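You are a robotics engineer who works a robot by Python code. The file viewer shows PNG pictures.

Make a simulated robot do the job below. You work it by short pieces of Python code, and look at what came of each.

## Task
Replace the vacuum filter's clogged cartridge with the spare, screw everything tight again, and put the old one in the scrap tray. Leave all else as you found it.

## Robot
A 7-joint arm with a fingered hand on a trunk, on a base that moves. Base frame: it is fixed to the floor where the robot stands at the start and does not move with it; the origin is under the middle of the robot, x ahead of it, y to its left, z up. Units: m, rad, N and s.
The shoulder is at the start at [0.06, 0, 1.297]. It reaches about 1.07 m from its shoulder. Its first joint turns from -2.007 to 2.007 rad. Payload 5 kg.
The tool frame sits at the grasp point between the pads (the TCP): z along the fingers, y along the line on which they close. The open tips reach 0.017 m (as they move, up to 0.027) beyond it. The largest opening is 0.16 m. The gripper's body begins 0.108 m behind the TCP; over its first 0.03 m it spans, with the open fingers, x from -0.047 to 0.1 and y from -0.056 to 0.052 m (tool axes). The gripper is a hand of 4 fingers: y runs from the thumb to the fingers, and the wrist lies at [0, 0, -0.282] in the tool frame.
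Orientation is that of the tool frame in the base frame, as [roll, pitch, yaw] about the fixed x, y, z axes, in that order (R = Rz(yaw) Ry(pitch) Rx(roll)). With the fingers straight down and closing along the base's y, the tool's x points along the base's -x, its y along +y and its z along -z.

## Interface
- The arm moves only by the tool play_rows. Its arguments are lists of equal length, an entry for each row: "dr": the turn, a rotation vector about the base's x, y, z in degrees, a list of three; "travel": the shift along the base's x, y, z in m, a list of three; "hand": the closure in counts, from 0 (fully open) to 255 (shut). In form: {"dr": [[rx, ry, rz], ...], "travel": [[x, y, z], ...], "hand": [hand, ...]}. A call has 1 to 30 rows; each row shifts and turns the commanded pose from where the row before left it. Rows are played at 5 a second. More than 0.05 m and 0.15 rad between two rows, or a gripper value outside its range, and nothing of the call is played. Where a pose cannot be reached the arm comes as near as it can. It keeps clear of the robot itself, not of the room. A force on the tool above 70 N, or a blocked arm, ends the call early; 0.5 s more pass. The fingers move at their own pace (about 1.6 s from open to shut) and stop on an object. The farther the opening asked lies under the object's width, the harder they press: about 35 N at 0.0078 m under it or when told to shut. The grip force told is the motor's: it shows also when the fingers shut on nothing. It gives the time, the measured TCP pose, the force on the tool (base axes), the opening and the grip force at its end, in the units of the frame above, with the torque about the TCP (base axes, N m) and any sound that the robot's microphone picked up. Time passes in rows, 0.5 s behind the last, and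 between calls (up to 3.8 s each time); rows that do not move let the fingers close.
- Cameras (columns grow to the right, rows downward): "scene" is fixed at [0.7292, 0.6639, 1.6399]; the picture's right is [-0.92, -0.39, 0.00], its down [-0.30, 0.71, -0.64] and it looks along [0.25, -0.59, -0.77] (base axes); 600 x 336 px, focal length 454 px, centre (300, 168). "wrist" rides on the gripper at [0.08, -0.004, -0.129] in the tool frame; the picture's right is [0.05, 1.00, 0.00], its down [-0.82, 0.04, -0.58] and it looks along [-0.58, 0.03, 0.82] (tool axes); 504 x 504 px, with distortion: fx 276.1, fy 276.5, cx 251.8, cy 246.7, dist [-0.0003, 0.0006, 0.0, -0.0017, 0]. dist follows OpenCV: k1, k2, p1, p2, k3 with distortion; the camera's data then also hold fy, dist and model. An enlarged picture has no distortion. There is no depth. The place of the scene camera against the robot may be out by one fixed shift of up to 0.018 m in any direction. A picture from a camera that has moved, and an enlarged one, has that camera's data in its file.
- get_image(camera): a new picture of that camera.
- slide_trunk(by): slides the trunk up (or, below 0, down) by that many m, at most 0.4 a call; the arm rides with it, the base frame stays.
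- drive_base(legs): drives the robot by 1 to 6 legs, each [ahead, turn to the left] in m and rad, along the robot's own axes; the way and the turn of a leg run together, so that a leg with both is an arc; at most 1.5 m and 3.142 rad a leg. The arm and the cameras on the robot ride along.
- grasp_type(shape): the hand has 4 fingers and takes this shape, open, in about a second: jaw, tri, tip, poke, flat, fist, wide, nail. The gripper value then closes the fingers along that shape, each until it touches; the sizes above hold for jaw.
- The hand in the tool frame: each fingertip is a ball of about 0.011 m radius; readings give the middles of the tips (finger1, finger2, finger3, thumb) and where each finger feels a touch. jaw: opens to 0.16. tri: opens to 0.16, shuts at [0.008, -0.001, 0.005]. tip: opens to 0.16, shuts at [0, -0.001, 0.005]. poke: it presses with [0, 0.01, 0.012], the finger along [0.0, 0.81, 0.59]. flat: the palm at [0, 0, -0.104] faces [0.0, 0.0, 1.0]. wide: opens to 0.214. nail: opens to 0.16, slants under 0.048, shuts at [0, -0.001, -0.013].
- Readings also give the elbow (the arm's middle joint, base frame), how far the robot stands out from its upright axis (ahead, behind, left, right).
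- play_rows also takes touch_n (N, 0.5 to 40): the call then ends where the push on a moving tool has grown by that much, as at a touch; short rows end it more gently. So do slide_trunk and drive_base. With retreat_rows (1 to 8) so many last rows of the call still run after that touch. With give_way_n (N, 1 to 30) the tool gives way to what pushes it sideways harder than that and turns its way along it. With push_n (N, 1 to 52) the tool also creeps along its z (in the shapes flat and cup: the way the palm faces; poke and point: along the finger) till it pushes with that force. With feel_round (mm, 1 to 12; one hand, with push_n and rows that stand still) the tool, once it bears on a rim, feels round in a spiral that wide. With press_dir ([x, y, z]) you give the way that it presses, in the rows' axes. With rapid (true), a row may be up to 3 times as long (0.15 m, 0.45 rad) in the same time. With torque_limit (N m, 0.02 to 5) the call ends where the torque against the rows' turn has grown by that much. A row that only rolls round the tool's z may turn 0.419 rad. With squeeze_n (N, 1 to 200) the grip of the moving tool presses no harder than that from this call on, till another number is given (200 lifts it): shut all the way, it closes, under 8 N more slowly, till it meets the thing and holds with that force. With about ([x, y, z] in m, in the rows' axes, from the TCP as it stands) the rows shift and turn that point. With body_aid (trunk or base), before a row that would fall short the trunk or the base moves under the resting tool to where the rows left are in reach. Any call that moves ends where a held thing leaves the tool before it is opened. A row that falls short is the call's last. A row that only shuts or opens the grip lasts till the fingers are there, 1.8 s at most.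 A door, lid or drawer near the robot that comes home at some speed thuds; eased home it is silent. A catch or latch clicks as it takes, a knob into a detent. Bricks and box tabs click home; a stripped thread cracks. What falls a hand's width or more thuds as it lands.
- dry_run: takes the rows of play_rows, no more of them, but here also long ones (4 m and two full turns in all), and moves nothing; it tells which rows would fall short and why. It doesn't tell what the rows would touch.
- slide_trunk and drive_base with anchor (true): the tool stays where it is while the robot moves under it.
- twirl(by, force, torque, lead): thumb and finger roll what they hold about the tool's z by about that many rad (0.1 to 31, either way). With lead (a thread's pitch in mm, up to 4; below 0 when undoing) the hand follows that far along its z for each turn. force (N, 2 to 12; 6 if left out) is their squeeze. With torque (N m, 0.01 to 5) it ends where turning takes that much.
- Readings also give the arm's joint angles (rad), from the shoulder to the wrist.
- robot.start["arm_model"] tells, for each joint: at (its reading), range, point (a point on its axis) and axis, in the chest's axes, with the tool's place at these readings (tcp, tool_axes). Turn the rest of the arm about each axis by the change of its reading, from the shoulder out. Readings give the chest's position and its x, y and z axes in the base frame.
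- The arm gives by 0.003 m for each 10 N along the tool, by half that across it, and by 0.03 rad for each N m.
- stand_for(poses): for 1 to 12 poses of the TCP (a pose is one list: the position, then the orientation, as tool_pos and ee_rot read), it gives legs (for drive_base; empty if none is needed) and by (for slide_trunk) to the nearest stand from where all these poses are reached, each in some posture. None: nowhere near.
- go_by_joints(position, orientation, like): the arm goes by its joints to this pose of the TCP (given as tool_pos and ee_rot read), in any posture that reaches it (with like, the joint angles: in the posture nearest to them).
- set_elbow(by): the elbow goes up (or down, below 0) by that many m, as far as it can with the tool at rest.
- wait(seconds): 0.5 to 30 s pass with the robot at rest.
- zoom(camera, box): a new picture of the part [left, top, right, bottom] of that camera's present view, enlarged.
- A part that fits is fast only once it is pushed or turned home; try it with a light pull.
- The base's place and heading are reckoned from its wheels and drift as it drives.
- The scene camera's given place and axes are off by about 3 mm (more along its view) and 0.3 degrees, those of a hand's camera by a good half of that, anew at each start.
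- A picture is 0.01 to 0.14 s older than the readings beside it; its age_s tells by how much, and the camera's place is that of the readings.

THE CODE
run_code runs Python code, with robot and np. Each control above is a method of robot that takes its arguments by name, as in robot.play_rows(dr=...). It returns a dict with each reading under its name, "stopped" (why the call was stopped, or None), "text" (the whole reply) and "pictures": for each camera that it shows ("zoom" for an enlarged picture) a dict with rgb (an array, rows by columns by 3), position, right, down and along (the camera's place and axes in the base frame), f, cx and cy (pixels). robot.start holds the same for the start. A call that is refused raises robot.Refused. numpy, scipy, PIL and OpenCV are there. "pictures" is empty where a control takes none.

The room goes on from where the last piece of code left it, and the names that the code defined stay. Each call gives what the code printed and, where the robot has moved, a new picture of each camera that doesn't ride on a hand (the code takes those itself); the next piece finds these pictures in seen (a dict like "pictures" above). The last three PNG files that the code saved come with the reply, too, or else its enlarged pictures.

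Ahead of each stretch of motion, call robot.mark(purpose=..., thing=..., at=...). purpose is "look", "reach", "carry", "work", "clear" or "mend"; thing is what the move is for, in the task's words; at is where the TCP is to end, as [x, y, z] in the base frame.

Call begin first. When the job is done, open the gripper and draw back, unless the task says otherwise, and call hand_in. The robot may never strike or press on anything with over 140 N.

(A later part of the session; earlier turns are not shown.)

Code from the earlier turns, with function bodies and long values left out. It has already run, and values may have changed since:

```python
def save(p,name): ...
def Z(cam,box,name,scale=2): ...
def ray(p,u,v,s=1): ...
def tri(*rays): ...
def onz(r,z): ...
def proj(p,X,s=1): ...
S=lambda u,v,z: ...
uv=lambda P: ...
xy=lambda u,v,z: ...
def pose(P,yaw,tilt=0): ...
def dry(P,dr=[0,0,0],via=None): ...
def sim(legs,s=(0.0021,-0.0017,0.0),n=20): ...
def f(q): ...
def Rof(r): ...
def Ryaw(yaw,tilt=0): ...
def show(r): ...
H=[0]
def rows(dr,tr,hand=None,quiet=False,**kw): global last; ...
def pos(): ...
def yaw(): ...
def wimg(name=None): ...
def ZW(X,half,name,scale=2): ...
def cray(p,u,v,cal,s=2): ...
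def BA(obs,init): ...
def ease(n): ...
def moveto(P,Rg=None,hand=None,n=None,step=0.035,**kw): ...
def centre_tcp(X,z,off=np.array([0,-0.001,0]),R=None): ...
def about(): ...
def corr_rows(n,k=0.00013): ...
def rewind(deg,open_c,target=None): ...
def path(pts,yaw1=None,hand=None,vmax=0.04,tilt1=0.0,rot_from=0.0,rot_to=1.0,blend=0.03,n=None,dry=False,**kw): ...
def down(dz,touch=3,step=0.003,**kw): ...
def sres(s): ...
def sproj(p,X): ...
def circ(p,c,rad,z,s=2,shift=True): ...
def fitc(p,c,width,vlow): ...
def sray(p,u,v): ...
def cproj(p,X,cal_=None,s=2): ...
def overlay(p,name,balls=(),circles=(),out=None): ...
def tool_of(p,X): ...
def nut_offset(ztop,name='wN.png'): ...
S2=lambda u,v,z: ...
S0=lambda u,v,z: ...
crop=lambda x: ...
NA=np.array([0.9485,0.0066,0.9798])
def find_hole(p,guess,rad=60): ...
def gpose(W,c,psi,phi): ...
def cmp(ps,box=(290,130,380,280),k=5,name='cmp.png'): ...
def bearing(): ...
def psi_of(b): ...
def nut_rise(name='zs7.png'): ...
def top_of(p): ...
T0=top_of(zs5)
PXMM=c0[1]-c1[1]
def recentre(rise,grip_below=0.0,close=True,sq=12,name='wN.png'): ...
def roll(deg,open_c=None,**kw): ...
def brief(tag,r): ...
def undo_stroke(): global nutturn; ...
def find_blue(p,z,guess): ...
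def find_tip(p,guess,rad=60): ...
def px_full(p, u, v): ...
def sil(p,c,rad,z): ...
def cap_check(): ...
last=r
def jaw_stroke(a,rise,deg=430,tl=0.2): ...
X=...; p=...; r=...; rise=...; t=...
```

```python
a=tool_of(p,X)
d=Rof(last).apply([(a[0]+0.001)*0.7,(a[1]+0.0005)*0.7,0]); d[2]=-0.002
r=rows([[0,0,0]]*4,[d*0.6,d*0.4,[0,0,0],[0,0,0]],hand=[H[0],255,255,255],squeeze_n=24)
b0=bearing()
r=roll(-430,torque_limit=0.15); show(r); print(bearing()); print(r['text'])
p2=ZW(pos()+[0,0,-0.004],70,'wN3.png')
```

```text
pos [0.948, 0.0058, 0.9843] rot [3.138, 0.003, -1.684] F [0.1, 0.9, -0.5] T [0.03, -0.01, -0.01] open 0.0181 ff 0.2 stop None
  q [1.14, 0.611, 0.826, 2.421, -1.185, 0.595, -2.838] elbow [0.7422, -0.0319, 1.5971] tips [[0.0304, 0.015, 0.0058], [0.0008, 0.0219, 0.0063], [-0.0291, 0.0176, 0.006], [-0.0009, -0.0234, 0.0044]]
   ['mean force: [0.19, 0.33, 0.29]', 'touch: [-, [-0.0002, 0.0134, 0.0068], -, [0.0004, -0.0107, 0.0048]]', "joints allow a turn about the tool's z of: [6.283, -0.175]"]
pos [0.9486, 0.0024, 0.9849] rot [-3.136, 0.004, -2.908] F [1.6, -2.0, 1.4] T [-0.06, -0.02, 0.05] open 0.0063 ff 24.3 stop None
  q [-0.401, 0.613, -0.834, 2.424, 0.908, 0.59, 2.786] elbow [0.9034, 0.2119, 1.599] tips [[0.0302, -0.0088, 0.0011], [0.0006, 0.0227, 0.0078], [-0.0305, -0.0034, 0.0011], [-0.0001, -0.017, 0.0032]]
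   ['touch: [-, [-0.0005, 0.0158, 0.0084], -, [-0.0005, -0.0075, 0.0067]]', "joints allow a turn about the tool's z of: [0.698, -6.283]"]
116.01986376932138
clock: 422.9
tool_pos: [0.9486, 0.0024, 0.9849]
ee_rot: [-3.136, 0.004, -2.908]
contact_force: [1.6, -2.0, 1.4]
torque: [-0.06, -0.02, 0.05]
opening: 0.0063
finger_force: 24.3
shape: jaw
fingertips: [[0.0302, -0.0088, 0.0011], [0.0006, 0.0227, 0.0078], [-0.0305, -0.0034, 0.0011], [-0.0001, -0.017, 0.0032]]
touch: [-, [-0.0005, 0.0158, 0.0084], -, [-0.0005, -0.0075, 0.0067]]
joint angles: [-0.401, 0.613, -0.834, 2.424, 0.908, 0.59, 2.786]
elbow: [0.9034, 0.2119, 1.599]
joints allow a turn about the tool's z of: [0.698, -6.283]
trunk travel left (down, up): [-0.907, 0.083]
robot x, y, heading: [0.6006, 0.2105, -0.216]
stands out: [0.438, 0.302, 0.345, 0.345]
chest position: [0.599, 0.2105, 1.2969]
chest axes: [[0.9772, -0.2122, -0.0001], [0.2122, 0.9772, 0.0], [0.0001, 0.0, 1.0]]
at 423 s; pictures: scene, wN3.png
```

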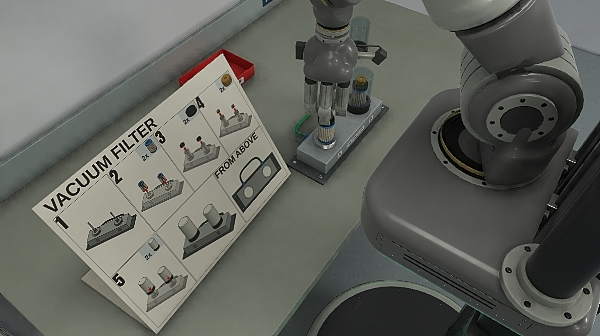

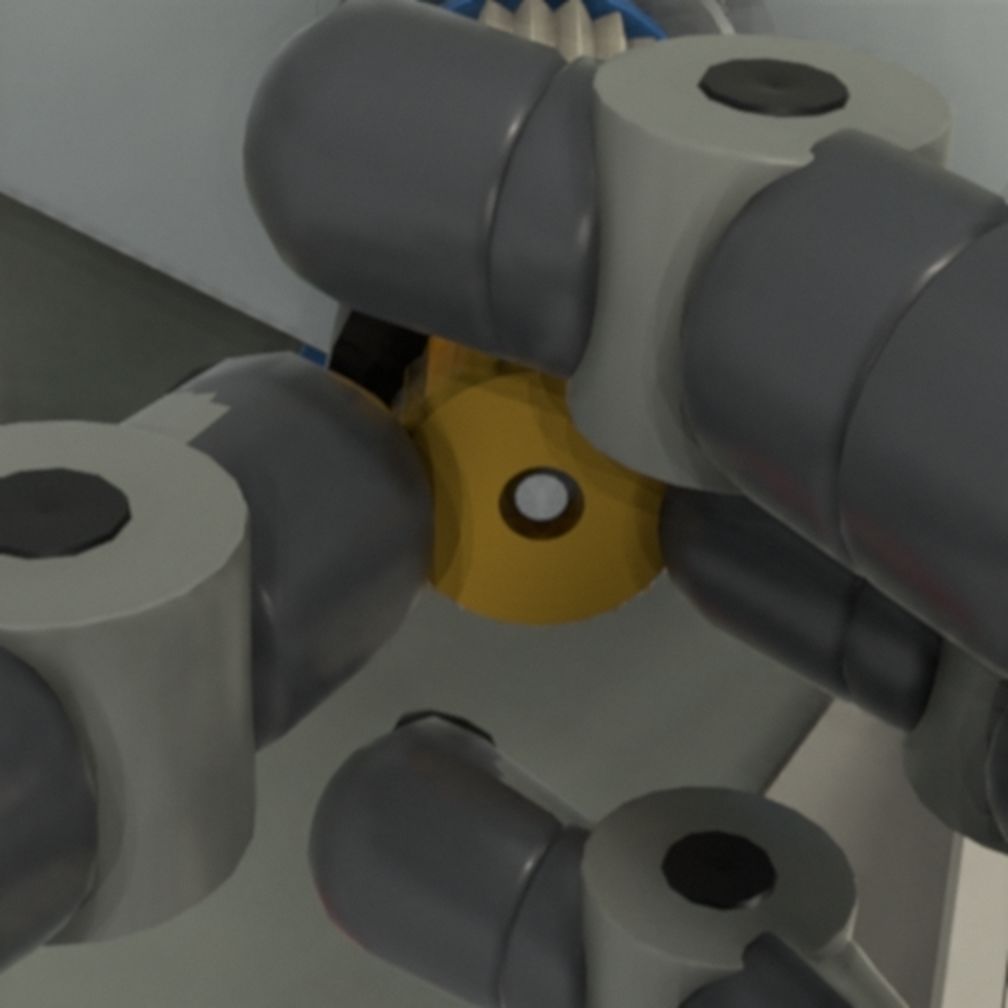

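```python
r=roll(430,open_c=195); brief('back',r)
r=robot.grasp_type(shape='tip'); last=r; H[0]=0; brief('tip',r)
p,t=nut_rise(); rise=(T0-t)/PXMM/1000; print('rise',rise)
p,X=nut_offset(NA[2]+rise)
```

```text
back pos [0.9478, 0.0058, 0.9836] F [1.2, 0.2, 0.2] Tz -0.02 open 0.038 ff 0.1 bear 187 
tip pos [0.9477, 0.0058, 0.9836] F [0.2, -0.5, 0.2] Tz -0.04 open 0.1597 ff 0.0 bear 186 
rise 0.00023290935854344187
hole px [489. 500.] X [0.9482 0.0061 0.98  ] tool [-0.0003 -0.0005  0.0036]
at 429 s; pictures: scene, zs7.png, wN.png
```

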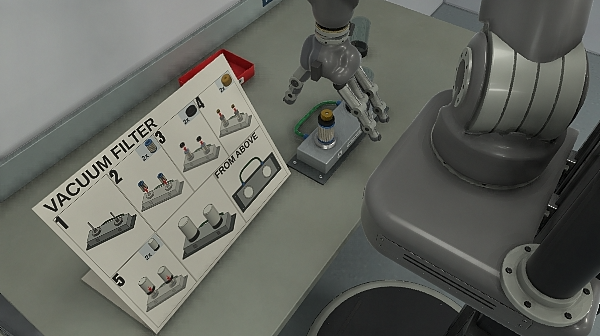

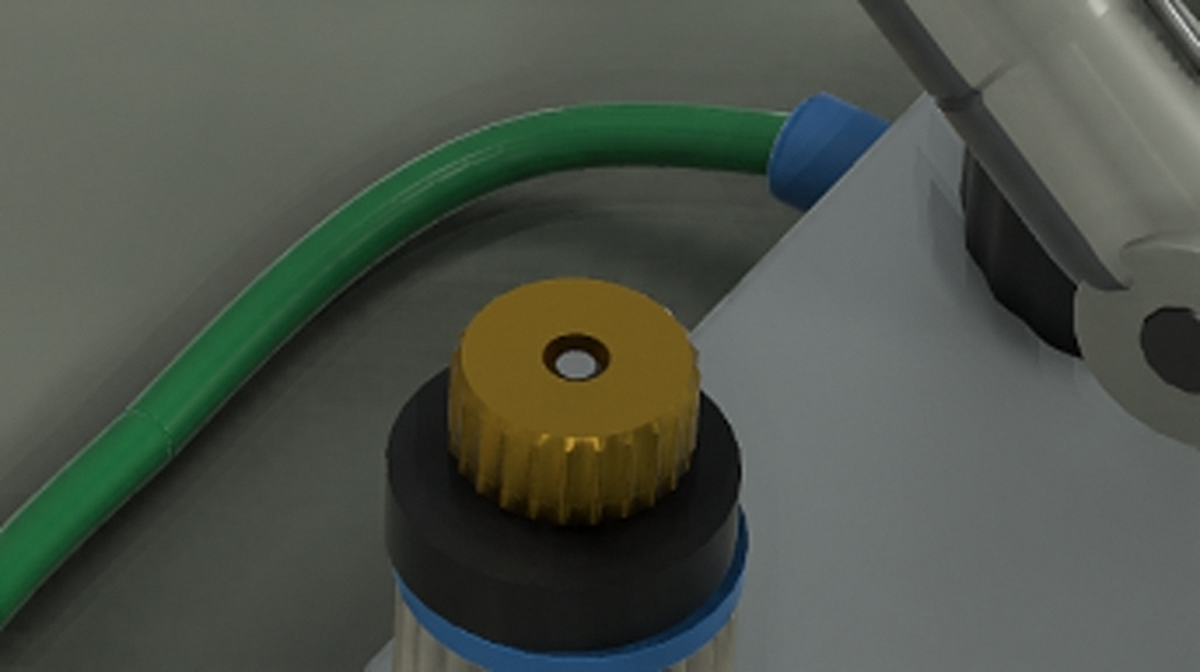

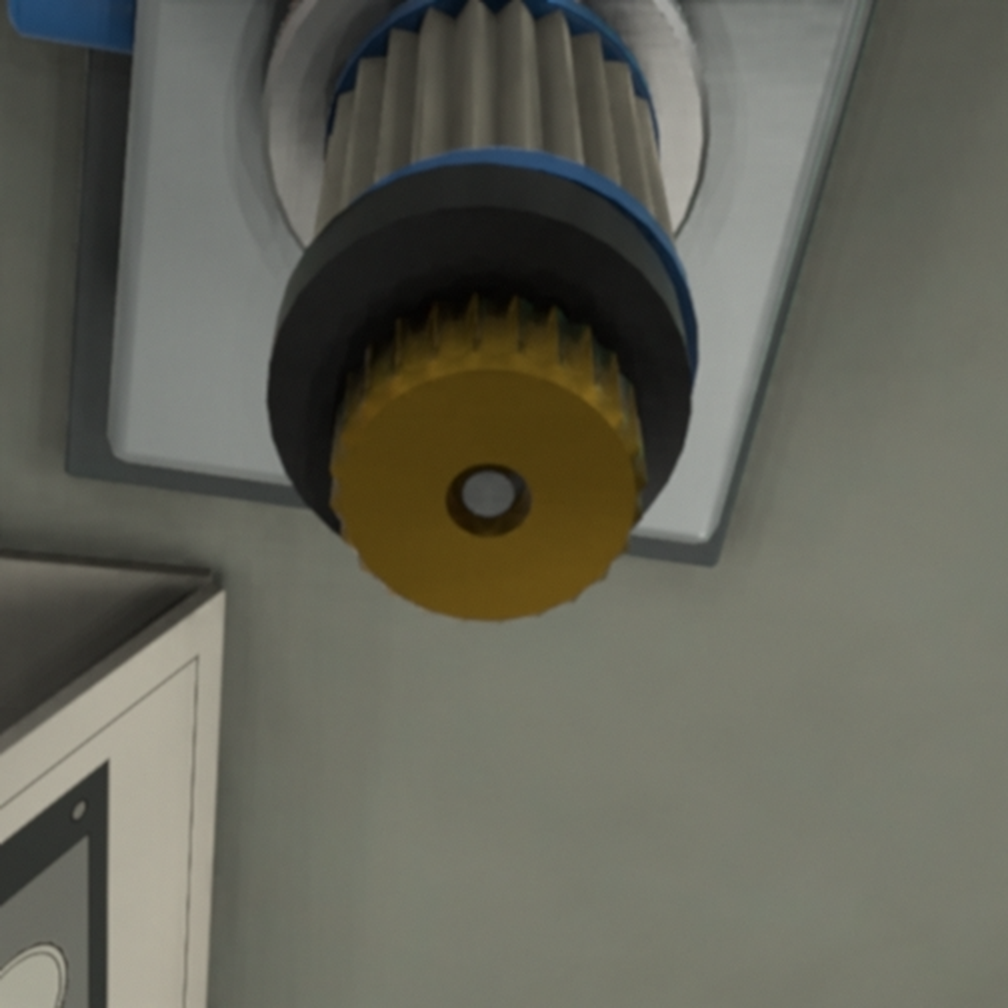

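```python
W=np.array([0.9484,0.0064,0.9767]); cc=np.array([-0.0015,0,0.0045])
P,R=gpose(W,cc,psi_of(185),5)
robot.mark(purpose='work',thing='knurled nut',at=[float(x) for x in P])
d=P-pos(); rv=np.degrees((R*Rof(last).inv()).as_rotvec())
e=ease(4)
r=rows([rv*k for k in e]+[[0,0,0]]*2,[d*k for k in e]+[[0,0,0]]*2,hand=203,squeeze_n=200)
p,X=nut_offset(NA[2]+rise)
print('grip point in tool',tool_of(p,[X[0],X[1],0.9767]))
```

```text
pos [0.9486, 0.0044, 0.9813] rot [3.053, 0.002, -1.705] F [0.3, 0.6, -0.1] T [0.0, -0.01, -0.01] open 0.0655 ff 0.0 stop None
  q [1.084, 0.649, 0.805, 2.353, -1.127, 0.716, -2.913] elbow [0.7525, -0.0407, 1.5879] tips [[0.0302, 0.1244, -0.0153], [0.0003, 0.0347, 0.0056], [-0.0304, 0.1249, -0.0145], [0.0, -0.0529, 0.0036]]
   ['mean force: [0.18, 0.04, -0.11]', "joints allow a turn about the tool's z of: [6.283, -0.175]"]
hole px [487. 533.] X [0.9497 0.0062 0.98  ] tool [-0.002  -0.001   0.0012]
grip point in tool [-0.002  -0.0013  0.0045]
at 432 s; pictures: scene, wN.png
```

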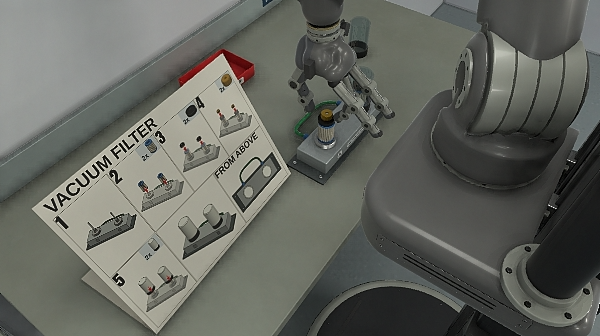

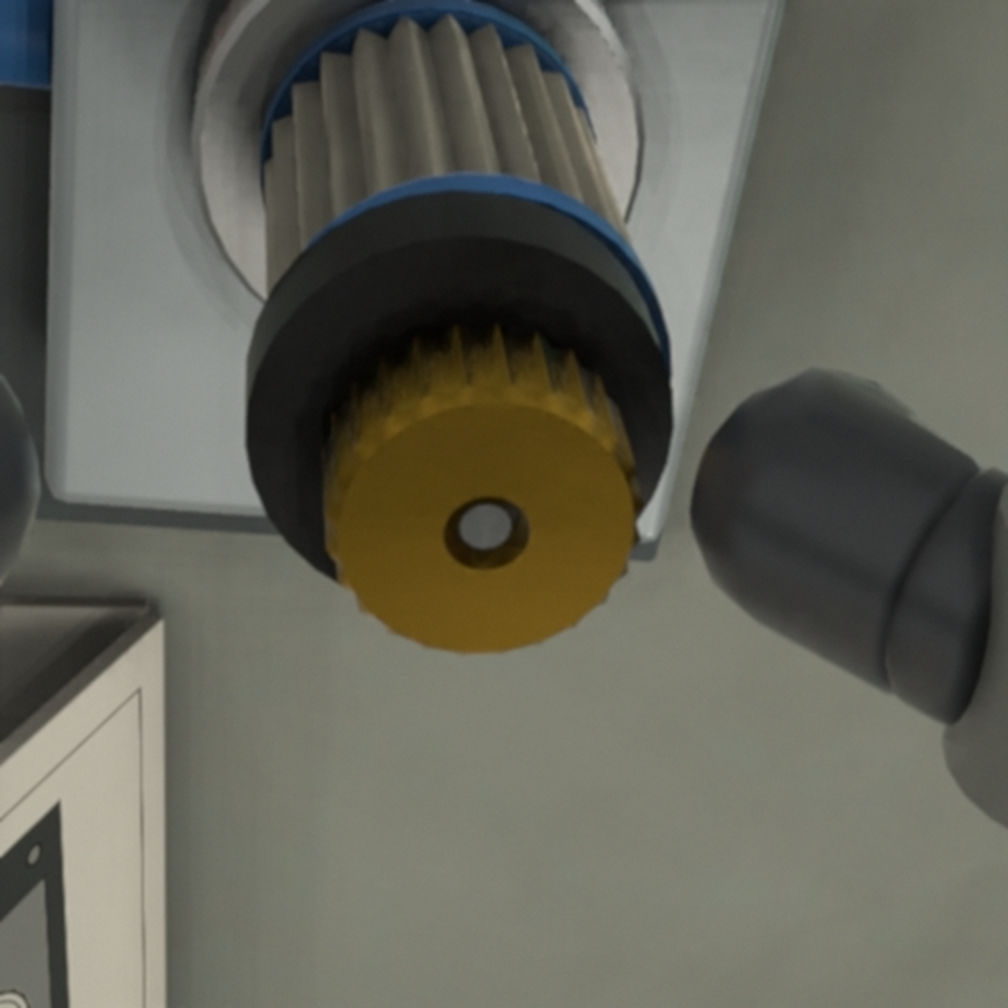

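```python
r=rows([[0,0,0]]*5,[[0,0,0]]*5,hand=[215,255,255,255,255],squeeze_n=200)
print(r['touch'] if 'touch' in r else '')
pA=ZW(pos()+[0,0,-0.004],70,'wA.png')
if r['finger_force']>25:
    n=20; deg=112
    ab=np.array([W[0],W[1],0])-pos(); ab[2]=0
    ab=Rof(last).apply([-0.001,-0.001,0.0045]); ab[2]=0
    r=rows([[0,0,-deg/n]]*n,[[0,0,0]]*n,about=[float(x) for x in ab],torque_limit=0.45); print(bearing())
pB=ZW(pos()+[0,0,-0.004],70,'wB.png')
p,t=nut_rise(); print('rise',(T0-t)/PXMM)
```

```text
pos [0.9459, 0.0048, 0.9809] rot [3.051, 0.004, -1.704] F [-4.7, -0.3, -0.8] T [0.02, 0.07, 0.04] open 0.0252 ff 34.7 stop None
  q [1.084, 0.649, 0.805, 2.356, -1.127, 0.716, -2.913] elbow [0.7525, -0.0407, 1.5879] tips [[0.0301, 0.0936, 0.0039], [-0.0004, 0.0188, 0.0047], [-0.0302, 0.1022, 0.0009], [-0.0003, -0.021, 0.0019]]
   ['mean force: [-3.37, 0.27, -0.12]', 'touch: [-, [-0.0005, 0.0117, 0.0044], -, [0.0013, -0.0116, 0.0031]]', "joints allow a turn about the tool's z of: [6.283, -0.175]"]
[None, [-0.0005, 0.0117, 0.0044], None, [0.0013, -0.0116, 0.0031]]
pos [0.9453, 0.0085, 0.9804] rot [3.057, -0.009, 2.629] F [-4.9, 1.3, 0.9] T [-0.01, 0.06, 0.11] open 0.0249 ff 35.3 stop None
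  q [0.922, 0.511, 0.511, 2.416, -0.599, 0.386, -1.353] elbow [0.7686, 0.0056, 1.617] tips [[0.0301, 0.0936, 0.0039], [0.0004, 0.0181, 0.0037], [-0.0305, 0.0965, 0.0037], [0.0002, -0.0213, 0.0026]]
   ['touch: [-, [-0.0016, 0.0113, 0.0045], -, [0.0009, -0.013, 0.0025]]', "joints allow a turn about the tool's z of: [6.283, -2.094]"]
73.22415171688192
rise -0.006143362675343284
at 438 s; pictures: scene, wA.png, wB.png, zs7.png
```

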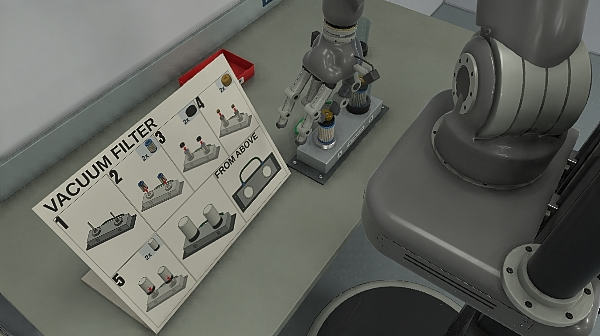

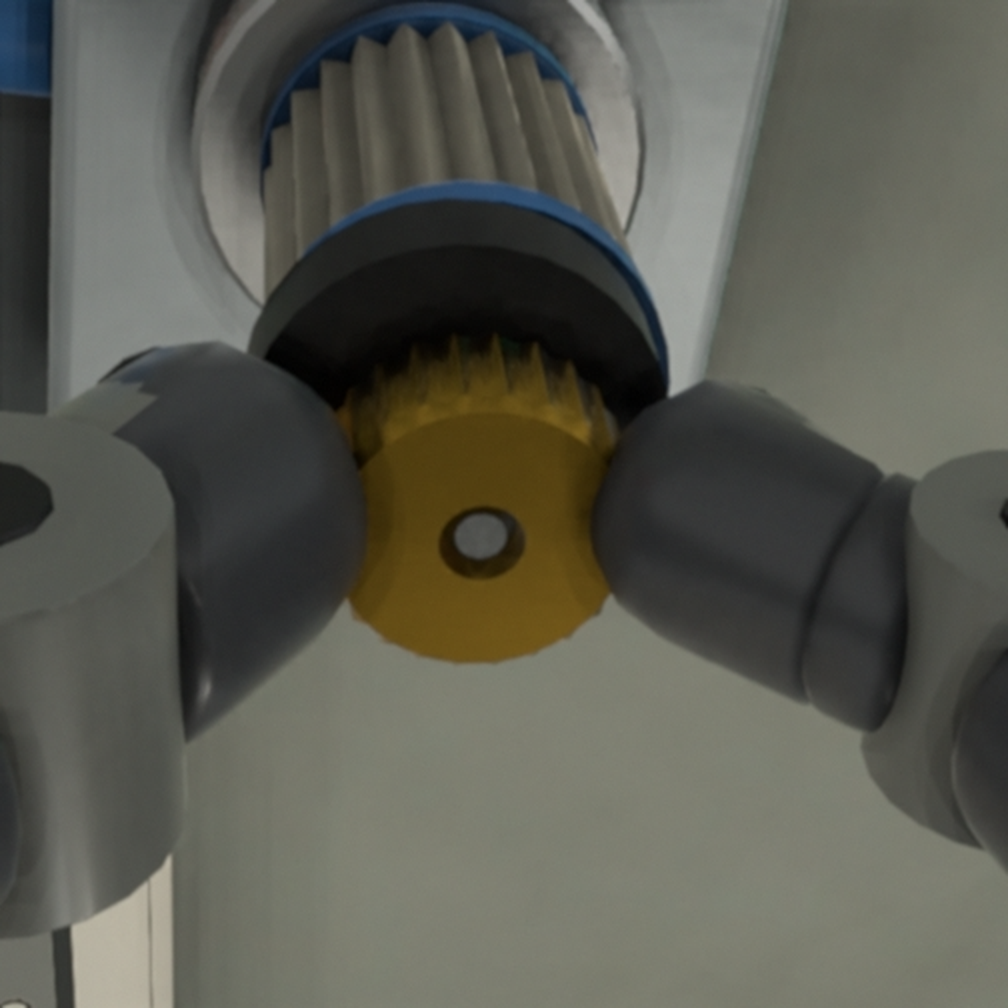

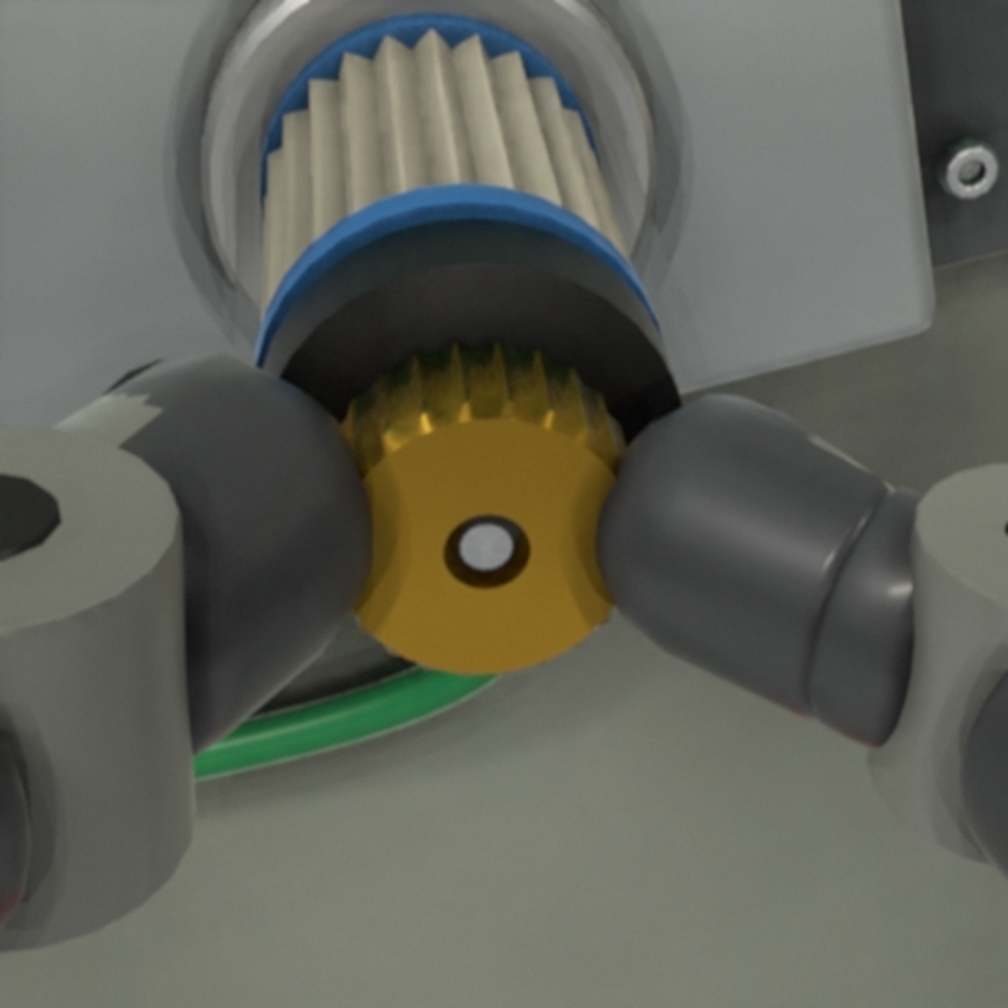

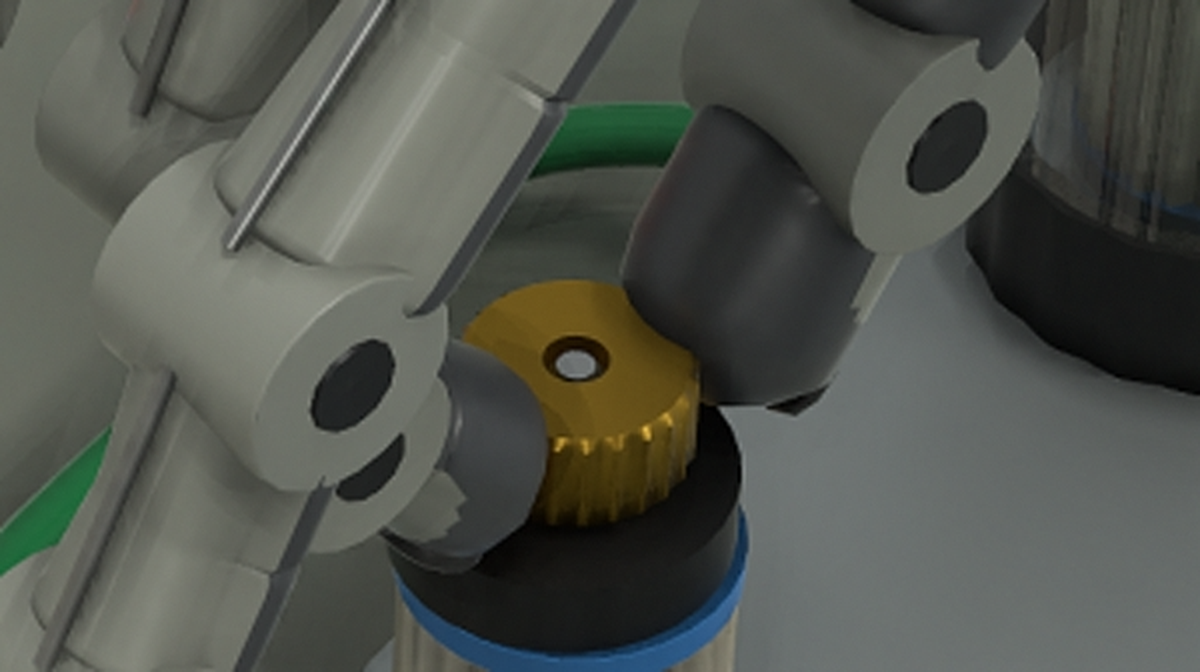

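```python
ab=Rof(last).apply([-0.0015,-0.0005,0.0045]); ab[2]=0
n=14; deg=110
r=rows([[0,0,0]]+[[0,0,deg/n]]*n+[[0,0,0]],[[0,0,0]]*(n+2),hand=203,about=[float(x) for x in ab]); print(bearing())
p,X=nut_offset(NA[2])
a=tool_of(p,[X[0],X[1],0.9767]); print('grip point in tool',a)
```

```text
pos [0.9491, 0.0061, 0.9822] rot [3.054, 0.002, -1.736] F [-2.9, 2.4, 0.4] T [0.01, 0.02, -0.03] open 0.03 ff 0.0 stop None
  q [1.084, 0.648, 0.805, 2.353, -1.119, 0.714, -2.889] elbow [0.7551, -0.04, 1.5924] tips [[0.0301, 0.0936, 0.0039], [-0.0001, 0.0224, 0.0049], [-0.0305, 0.0965, 0.0037], [-0.0004, -0.0243, 0.003]]
   ['touch: [-, [-0.0008, 0.0139, 0.006], -, -]', "joints allow a turn about the tool's z of: [6.283, -0.175]"]
183.18186223184244
hole px [500. 502.] X [0.9487 0.0059 0.9798] tool [0.0003 0.0002 0.0024]
grip point in tool [ 0.0003 -0.0001  0.0055]
at 442 s; pictures: scene, wN.png
```

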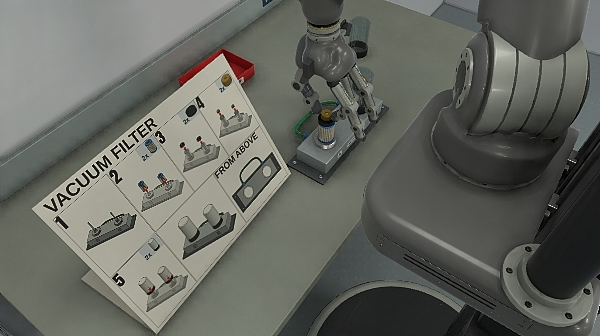

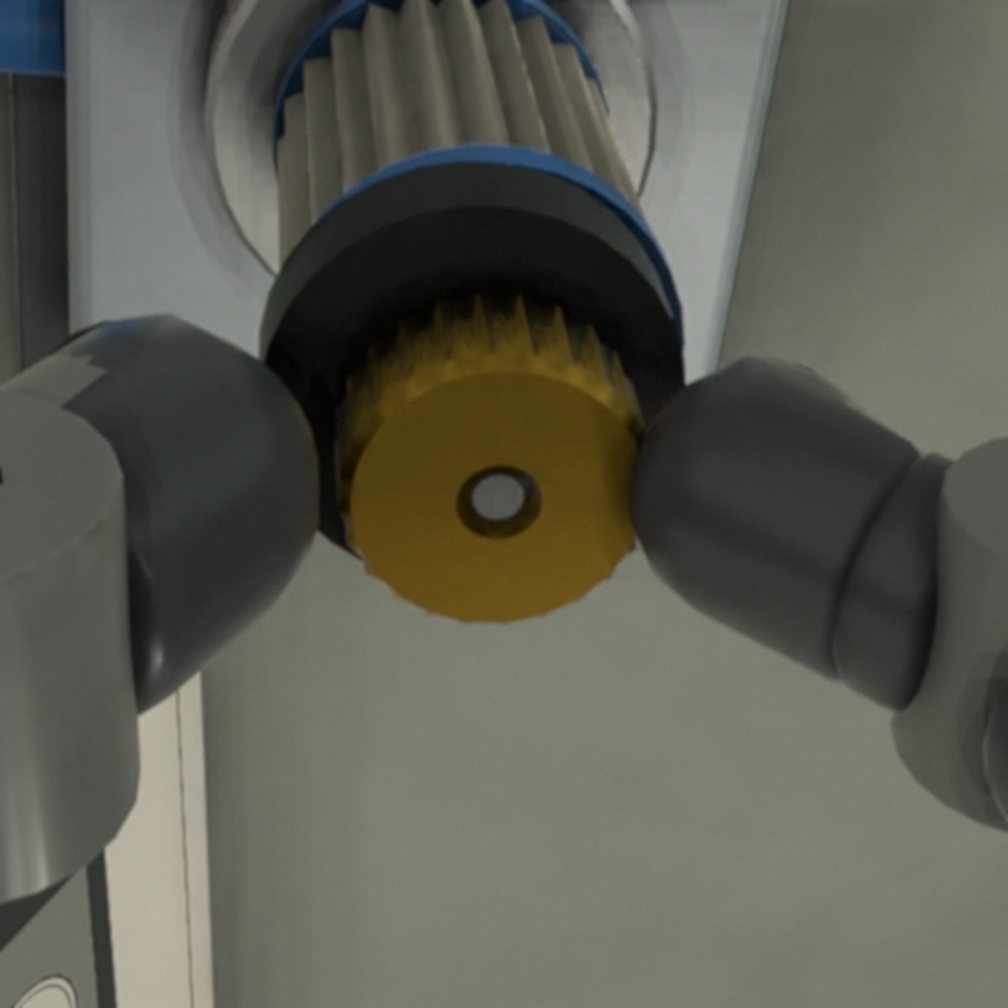

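```python
p,t=nut_rise(); print('rise',(T0-t)/PXMM)
d=Rof(last).apply([0.0016,0.0008,0]); d[2]=-0.001
r=rows([[0,0,0]]*6,[d*0.6,d*0.4]+[[0,0,0]]*4,hand=[203,203,255,255,255,255],squeeze_n=200)
pA=ZW(pos()+[0,0,-0.004],70,'wA.png')
if r['finger_force']>25:
    n=24; deg=110
    ab=Rof(last).apply([-0.001,-0.001,0.0045]); ab[2]=0
    r=rows([[0,0,-deg/n]]*n,[[0,0,0]]*n,about=[float(x) for x in ab],torque_limit=0.45); print(bearing())
pB=ZW(pos()+[0,0,-0.004],70,'wB.png')
p,t=nut_rise(); print('rise',(T0-t)/PXMM)
```

```text
rise 0.00933122609678027
pos [0.9484, 0.0038, 0.9803] rot [3.055, 0.003, -1.742] F [0.7, -1.3, 0.0] T [-0.02, 0.0, 0.06] open 0.022 ff 34.7 stop None
  q [1.082, 0.651, 0.798, 2.351, -1.124, 0.709, -2.882] elbow [0.759, -0.0409, 1.5893] tips [[0.0303, 0.0948, 0.0036], [0.0001, 0.0202, 0.0054], [-0.0304, 0.0945, 0.0045], [-0.0002, -0.019, 0.0027]]
   ['mean force: [0.51, -0.72, -0.02]', 'touch: [-, [-0.0001, 0.0147, 0.0034], -, [-0.0006, -0.01, 0.004]]', "joints allow a turn about the tool's z of: [6.283, -0.175]"]
pos [0.9408, 0.0084, 0.9809] rot [3.057, -0.011, 2.629] F [-18.4, 3.3, 0.3] T [-0.06, 0.08, 0.4] open 0.0211 ff 35.0 stop None
  q [0.927, 0.51, 0.511, 2.421, -0.6, 0.387, -1.356] elbow [0.77, 0.0093, 1.621] tips [[0.0303, 0.0948, 0.0036], [-0.0005, 0.0203, 0.0042], [-0.0304, 0.0945, 0.0045], [0.0004, -0.0182, 0.0033]]
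   ['touch: [-, [-0.0026, 0.0144, 0.0031], -, [-0.001, -0.0092, 0.003]]', "joints allow a turn about the tool's z of: [6.283, -2.094]"]
73.21443541870381
rise -0.08838801061896362
at 451 s; pictures: scene, wA.png, wB.png, zs7.png
```

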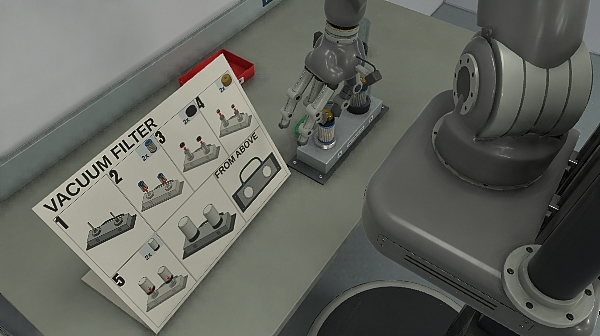

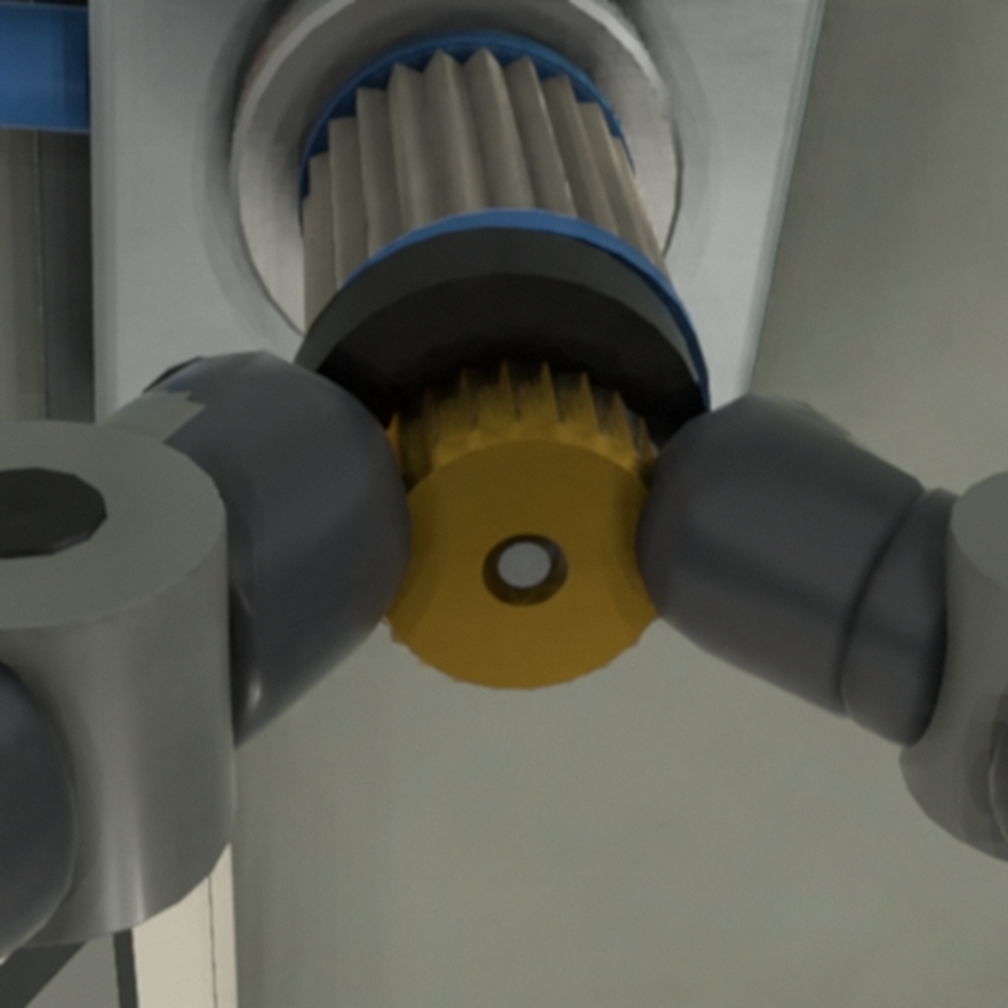

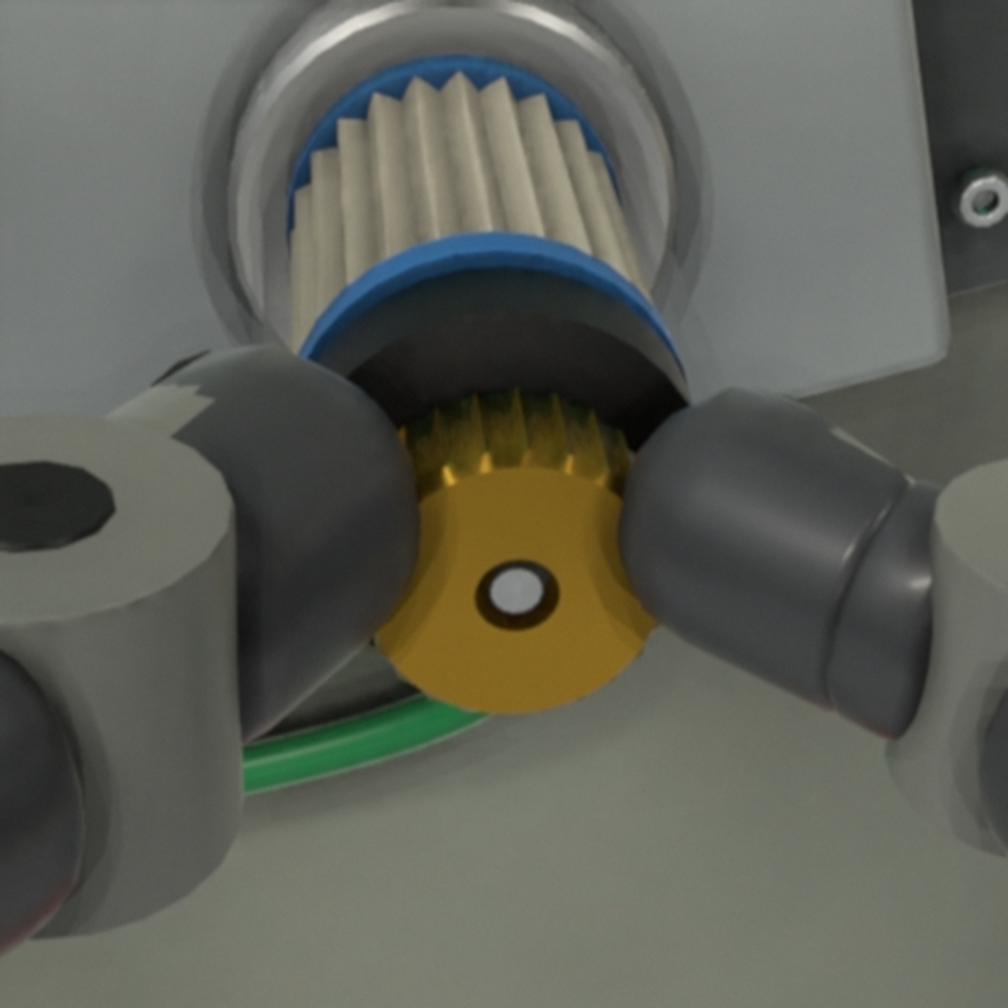

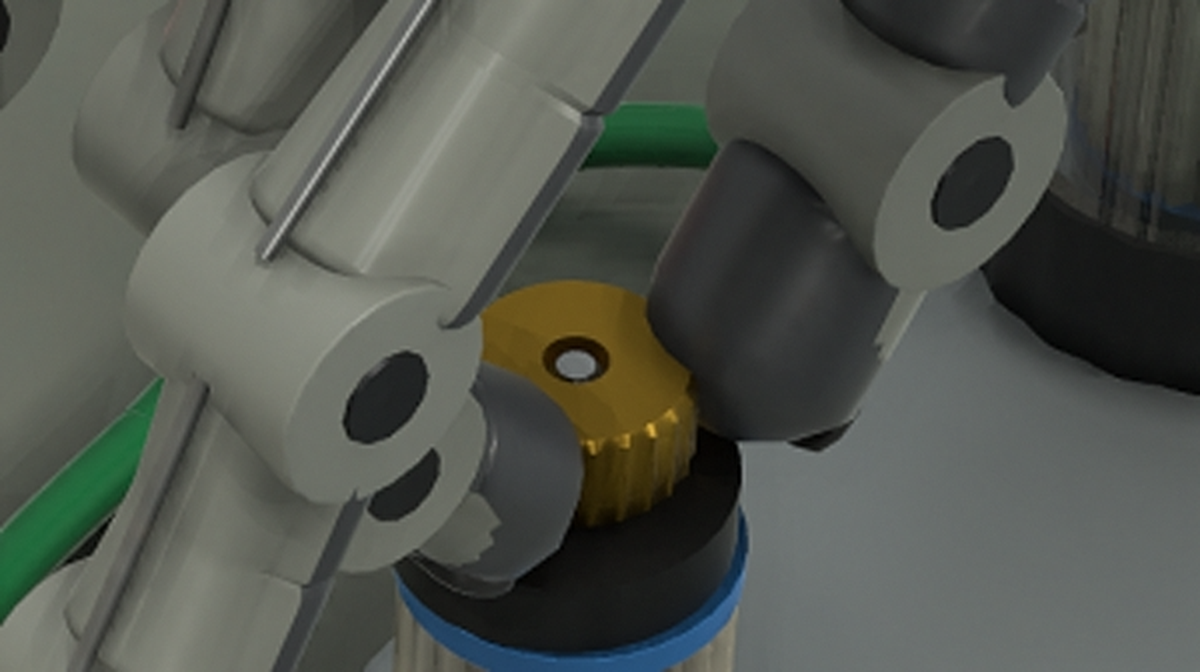

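```python
k0=Z('scene',[312,106,340,122],'k0.png')
P,R=gpose(np.array([0.9484,0.0064,0.9767]),np.array([-0.0012,0,0.0045]),psi_of(125),5)
d=P-pos(); print(d)
# commanded pose differs from the measured one by the load; open first, then wind back and recentre
r=rows([[0,0,0]],[[0,0,0]],hand=192,quiet=True); brief('open',r)
d=P-pos(); rv=np.degrees((R*Rof(last).inv()).as_rotvec()); print(d,rv)
n=8; w=np.ones(n); w[0]=w[-1]=.6; w/=w.sum()
r=rows([rv*k for k in w]+[[0,0,0]],[d*k for k in w]+[[0,0,0]],hand=192); print(bearing())
p,X=nut_offset(NA[2])
a=tool_of(p,[X[0],X[1],0.9767]); print('grip point in tool',a)
```

```text
[ 0.0066 -0.0028  0.0003]
open pos [0.9394, 0.0086, 0.9804] F [0.1, 0.2, -1.0] Tz 0.03 open 0.0399 ff 0.1 bear 74 
[ 0.008  -0.003   0.0008] [ 0.1657 -0.9001 51.3857]
pos [0.9569, 0.0026, 0.9819] rot [3.052, 0.018, -2.765] F [-0.4, 0.8, -0.3] T [-0.01, -0.01, 0.04] open 0.0393 ff 0.1 stop None
  q [1.061, 0.604, 0.703, 2.342, -0.857, 0.574, -2.087] elbow [0.7536, -0.0287, 1.5991] tips [[0.0299, 0.124, -0.0147], [-0.0001, 0.0313, 0.0065], [-0.0299, 0.1244, -0.0149], [-0.0001, -0.0331, 0.0045]]
   ["joints allow a turn about the tool's z of: [6.283, -1.047]"]
124.30708398511699
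hole px [591. 427.] X [0.948  0.0063 0.9798] tool [0.0069 0.0065 0.0026]
grip point in tool [0.007  0.0062 0.0057]
at 456 s; pictures: scene, k0.png, wN.png
```

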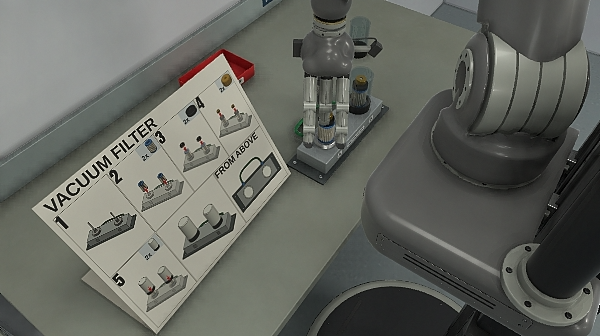

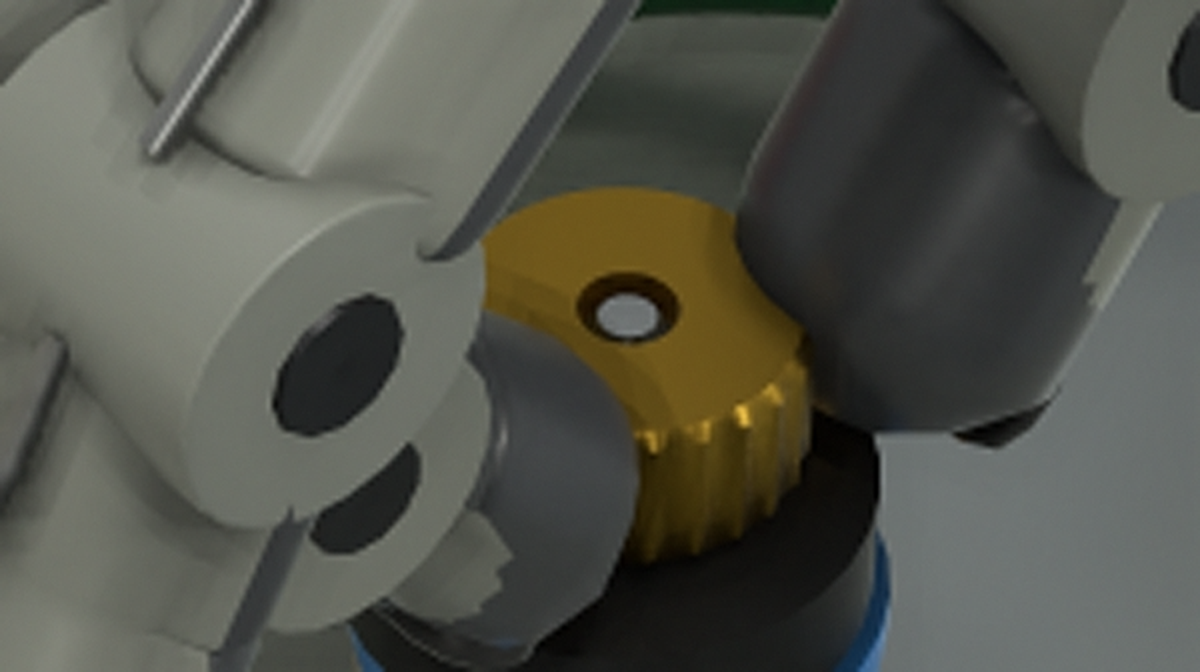

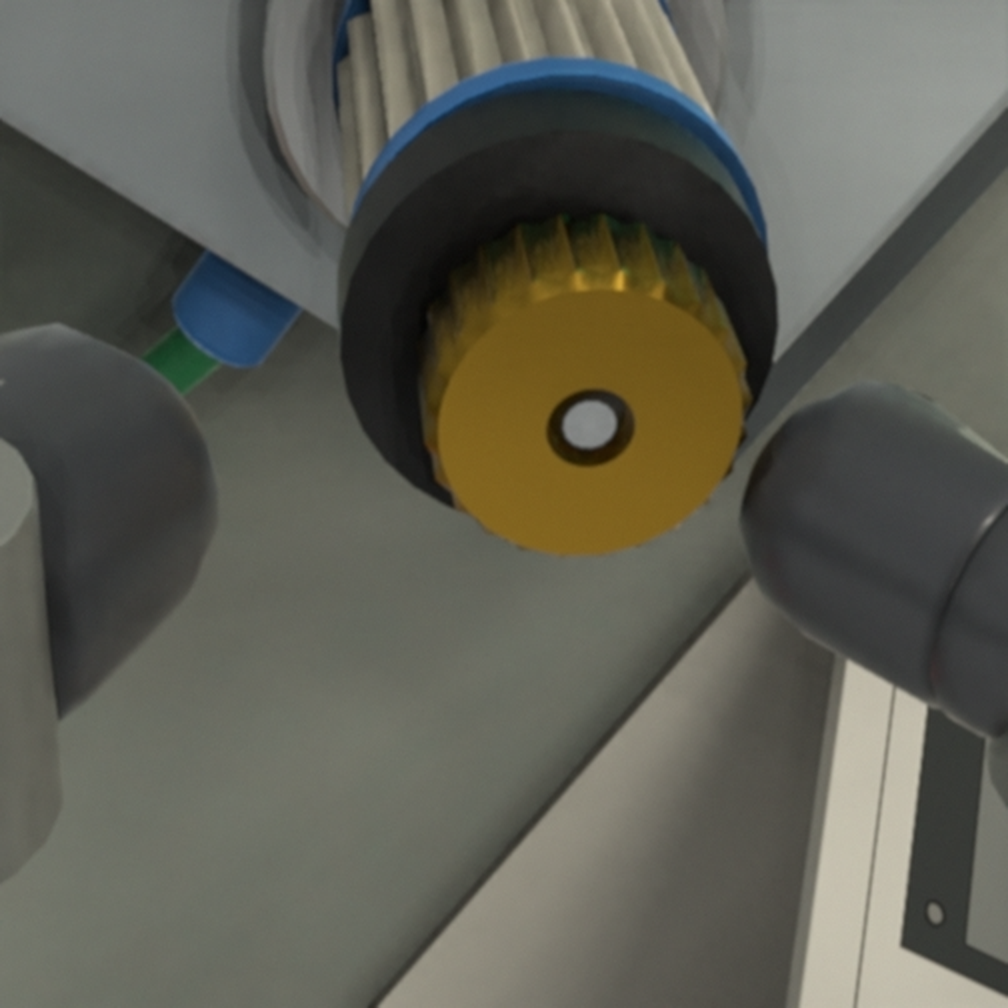

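```python
d=Rof(last).apply(a-np.array([-0.0012,0,0.0045])); rv=np.degrees((R*Rof(last).inv()).as_rotvec()); print(d,rv)
w=[0.3,0.4,0.3]
r=rows([rv*k for k in w]+[[0,0,0]],[d*k for k in w]+[[0,0,0]],hand=198); print(bearing())
p,X=nut_offset(NA[2])
a=tool_of(p,[X[0],X[1],0.9767]); print('grip point in tool',a)
```

```text
[-0.0099  0.0029 -0.0007] [-0.5094  0.9066  0.7843]
pos [0.9479, 0.0034, 0.9804] rot [3.051, -0.001, -2.747] F [-0.4, 0.6, -0.9] T [-0.03, -0.02, -0.03] open 0.0359 ff 0.0 stop None
  q [1.054, 0.595, 0.693, 2.36, -0.873, 0.574, -2.087] elbow [0.756, -0.0285, 1.6023] tips [[0.0295, 0.1157, -0.008], [0.0001, 0.028, 0.0056], [-0.0294, 0.1246, -0.0139], [0.0, -0.0299, 0.0046]]
   ["joints allow a turn about the tool's z of: [6.283, -1.047]"]
125.24056120032891
hole px [513. 537.] X [0.9492 0.0056 0.9798] tool [-0.0021  0.0014  0.0007]
grip point in tool [-0.0021  0.0012  0.0038]
at 457 s; pictures: scene, wN.png
```

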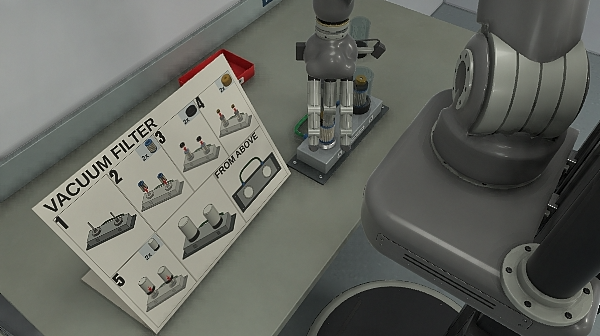

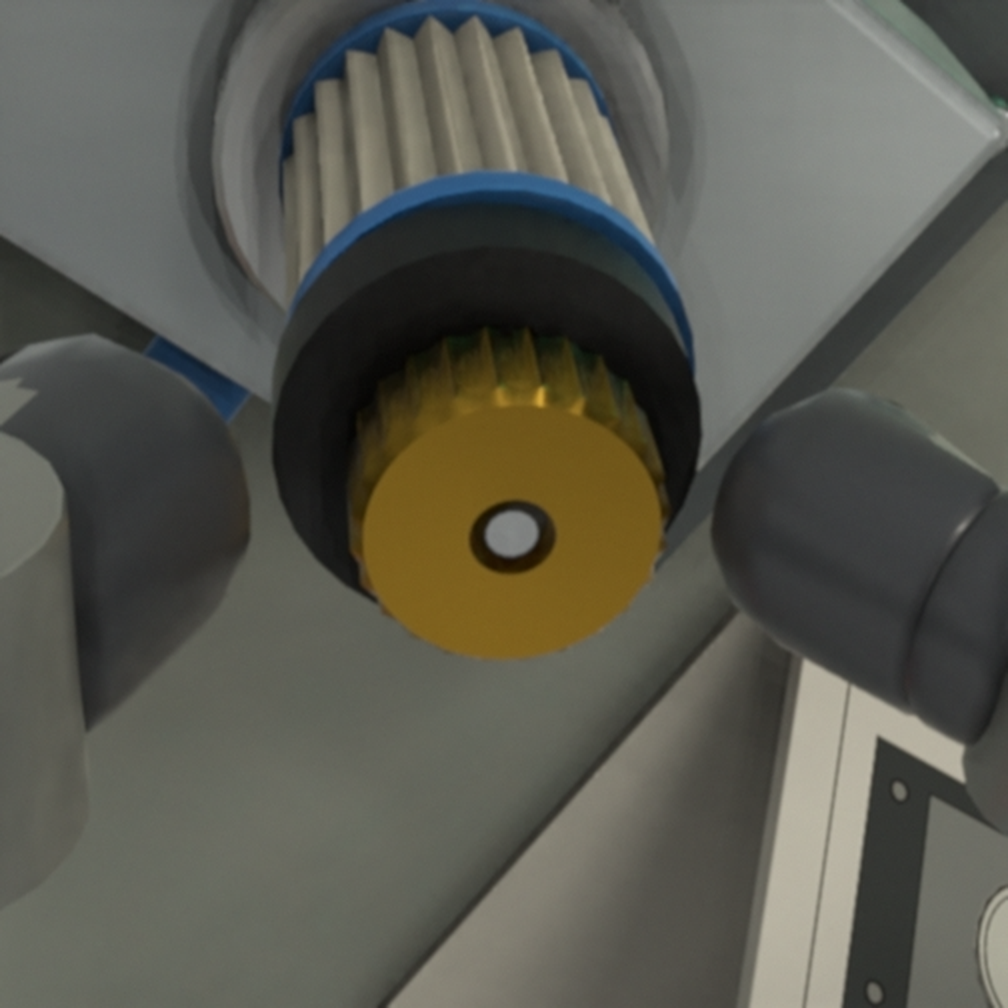

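```python
d=Rof(last).apply([-0.0011,0.0014,-0.0003])
r=rows([[0,0,0]]*6,[d*0.6,d*0.4]+[[0,0,0]]*4,hand=[198,255,255,255,255,255],squeeze_n=200)
pA=ZW(pos()+[0,0,-0.004],70,'wA.png')
if r['finger_force']>25:
    n=14; deg=42
    ab=Rof(last).apply([-0.0005,-0.0005,0.0045]); ab[2]=0
    r=rows([[0,0,-deg/n]]*n,[[0,0,0]]*n,about=[float(x) for x in ab],torque_limit=0.46); print(bearing())
pB=ZW(pos()+[0,0,-0.004],70,'wB.png')
k1=Z('scene',[312,106,340,122],'k1.png')
```

```text
pos [0.9475, 0.0068, 0.9796] rot [3.051, -0.001, -2.742] F [-0.1, 0.9, 0.6] T [0.0, 0.0, 0.16] open 0.0207 ff 34.7 stop None
  q [1.051, 0.595, 0.693, 2.363, -0.874, 0.572, -2.086] elbow [0.7556, -0.0263, 1.6029] tips [[0.0295, 0.0992, 0.0029], [0.0, 0.0204, 0.0058], [-0.0299, 0.1071, -0.0009], [0.0, -0.0214, 0.0039]]
   ['mean force: [-0.59, 0.63, 0.0]', 'touch: [-, [-0.0009, 0.0137, 0.0055], -, [0.0018, -0.0116, 0.0047]]', "joints allow a turn about the tool's z of: [6.283, -1.047]"]
pos [0.9468, 0.0062, 0.9812] rot [3.05, -0.004, 2.815] F [0.6, -4.1, -0.3] T [-0.06, -0.03, 0.43] open 0.0208 ff 35.3 stop None
  q [0.962, 0.527, 0.559, 2.402, -0.653, 0.422, -1.508] elbow [0.7635, -0.0016, 1.6133] tips [[0.0295, 0.0992, 0.0029], [0.0001, 0.0185, 0.0062], [-0.0306, 0.095, 0.0037], [0.0, -0.0214, 0.0039]]
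   ['touch: [-, [-0.0011, 0.0117, 0.0048], -, [0.0014, -0.0121, 0.0037]]', "joints allow a turn about the tool's z of: [6.283, -1.92]"]
83.90384134321168
at 463 s; pictures: scene, wA.png, wB.png, k1.png
```

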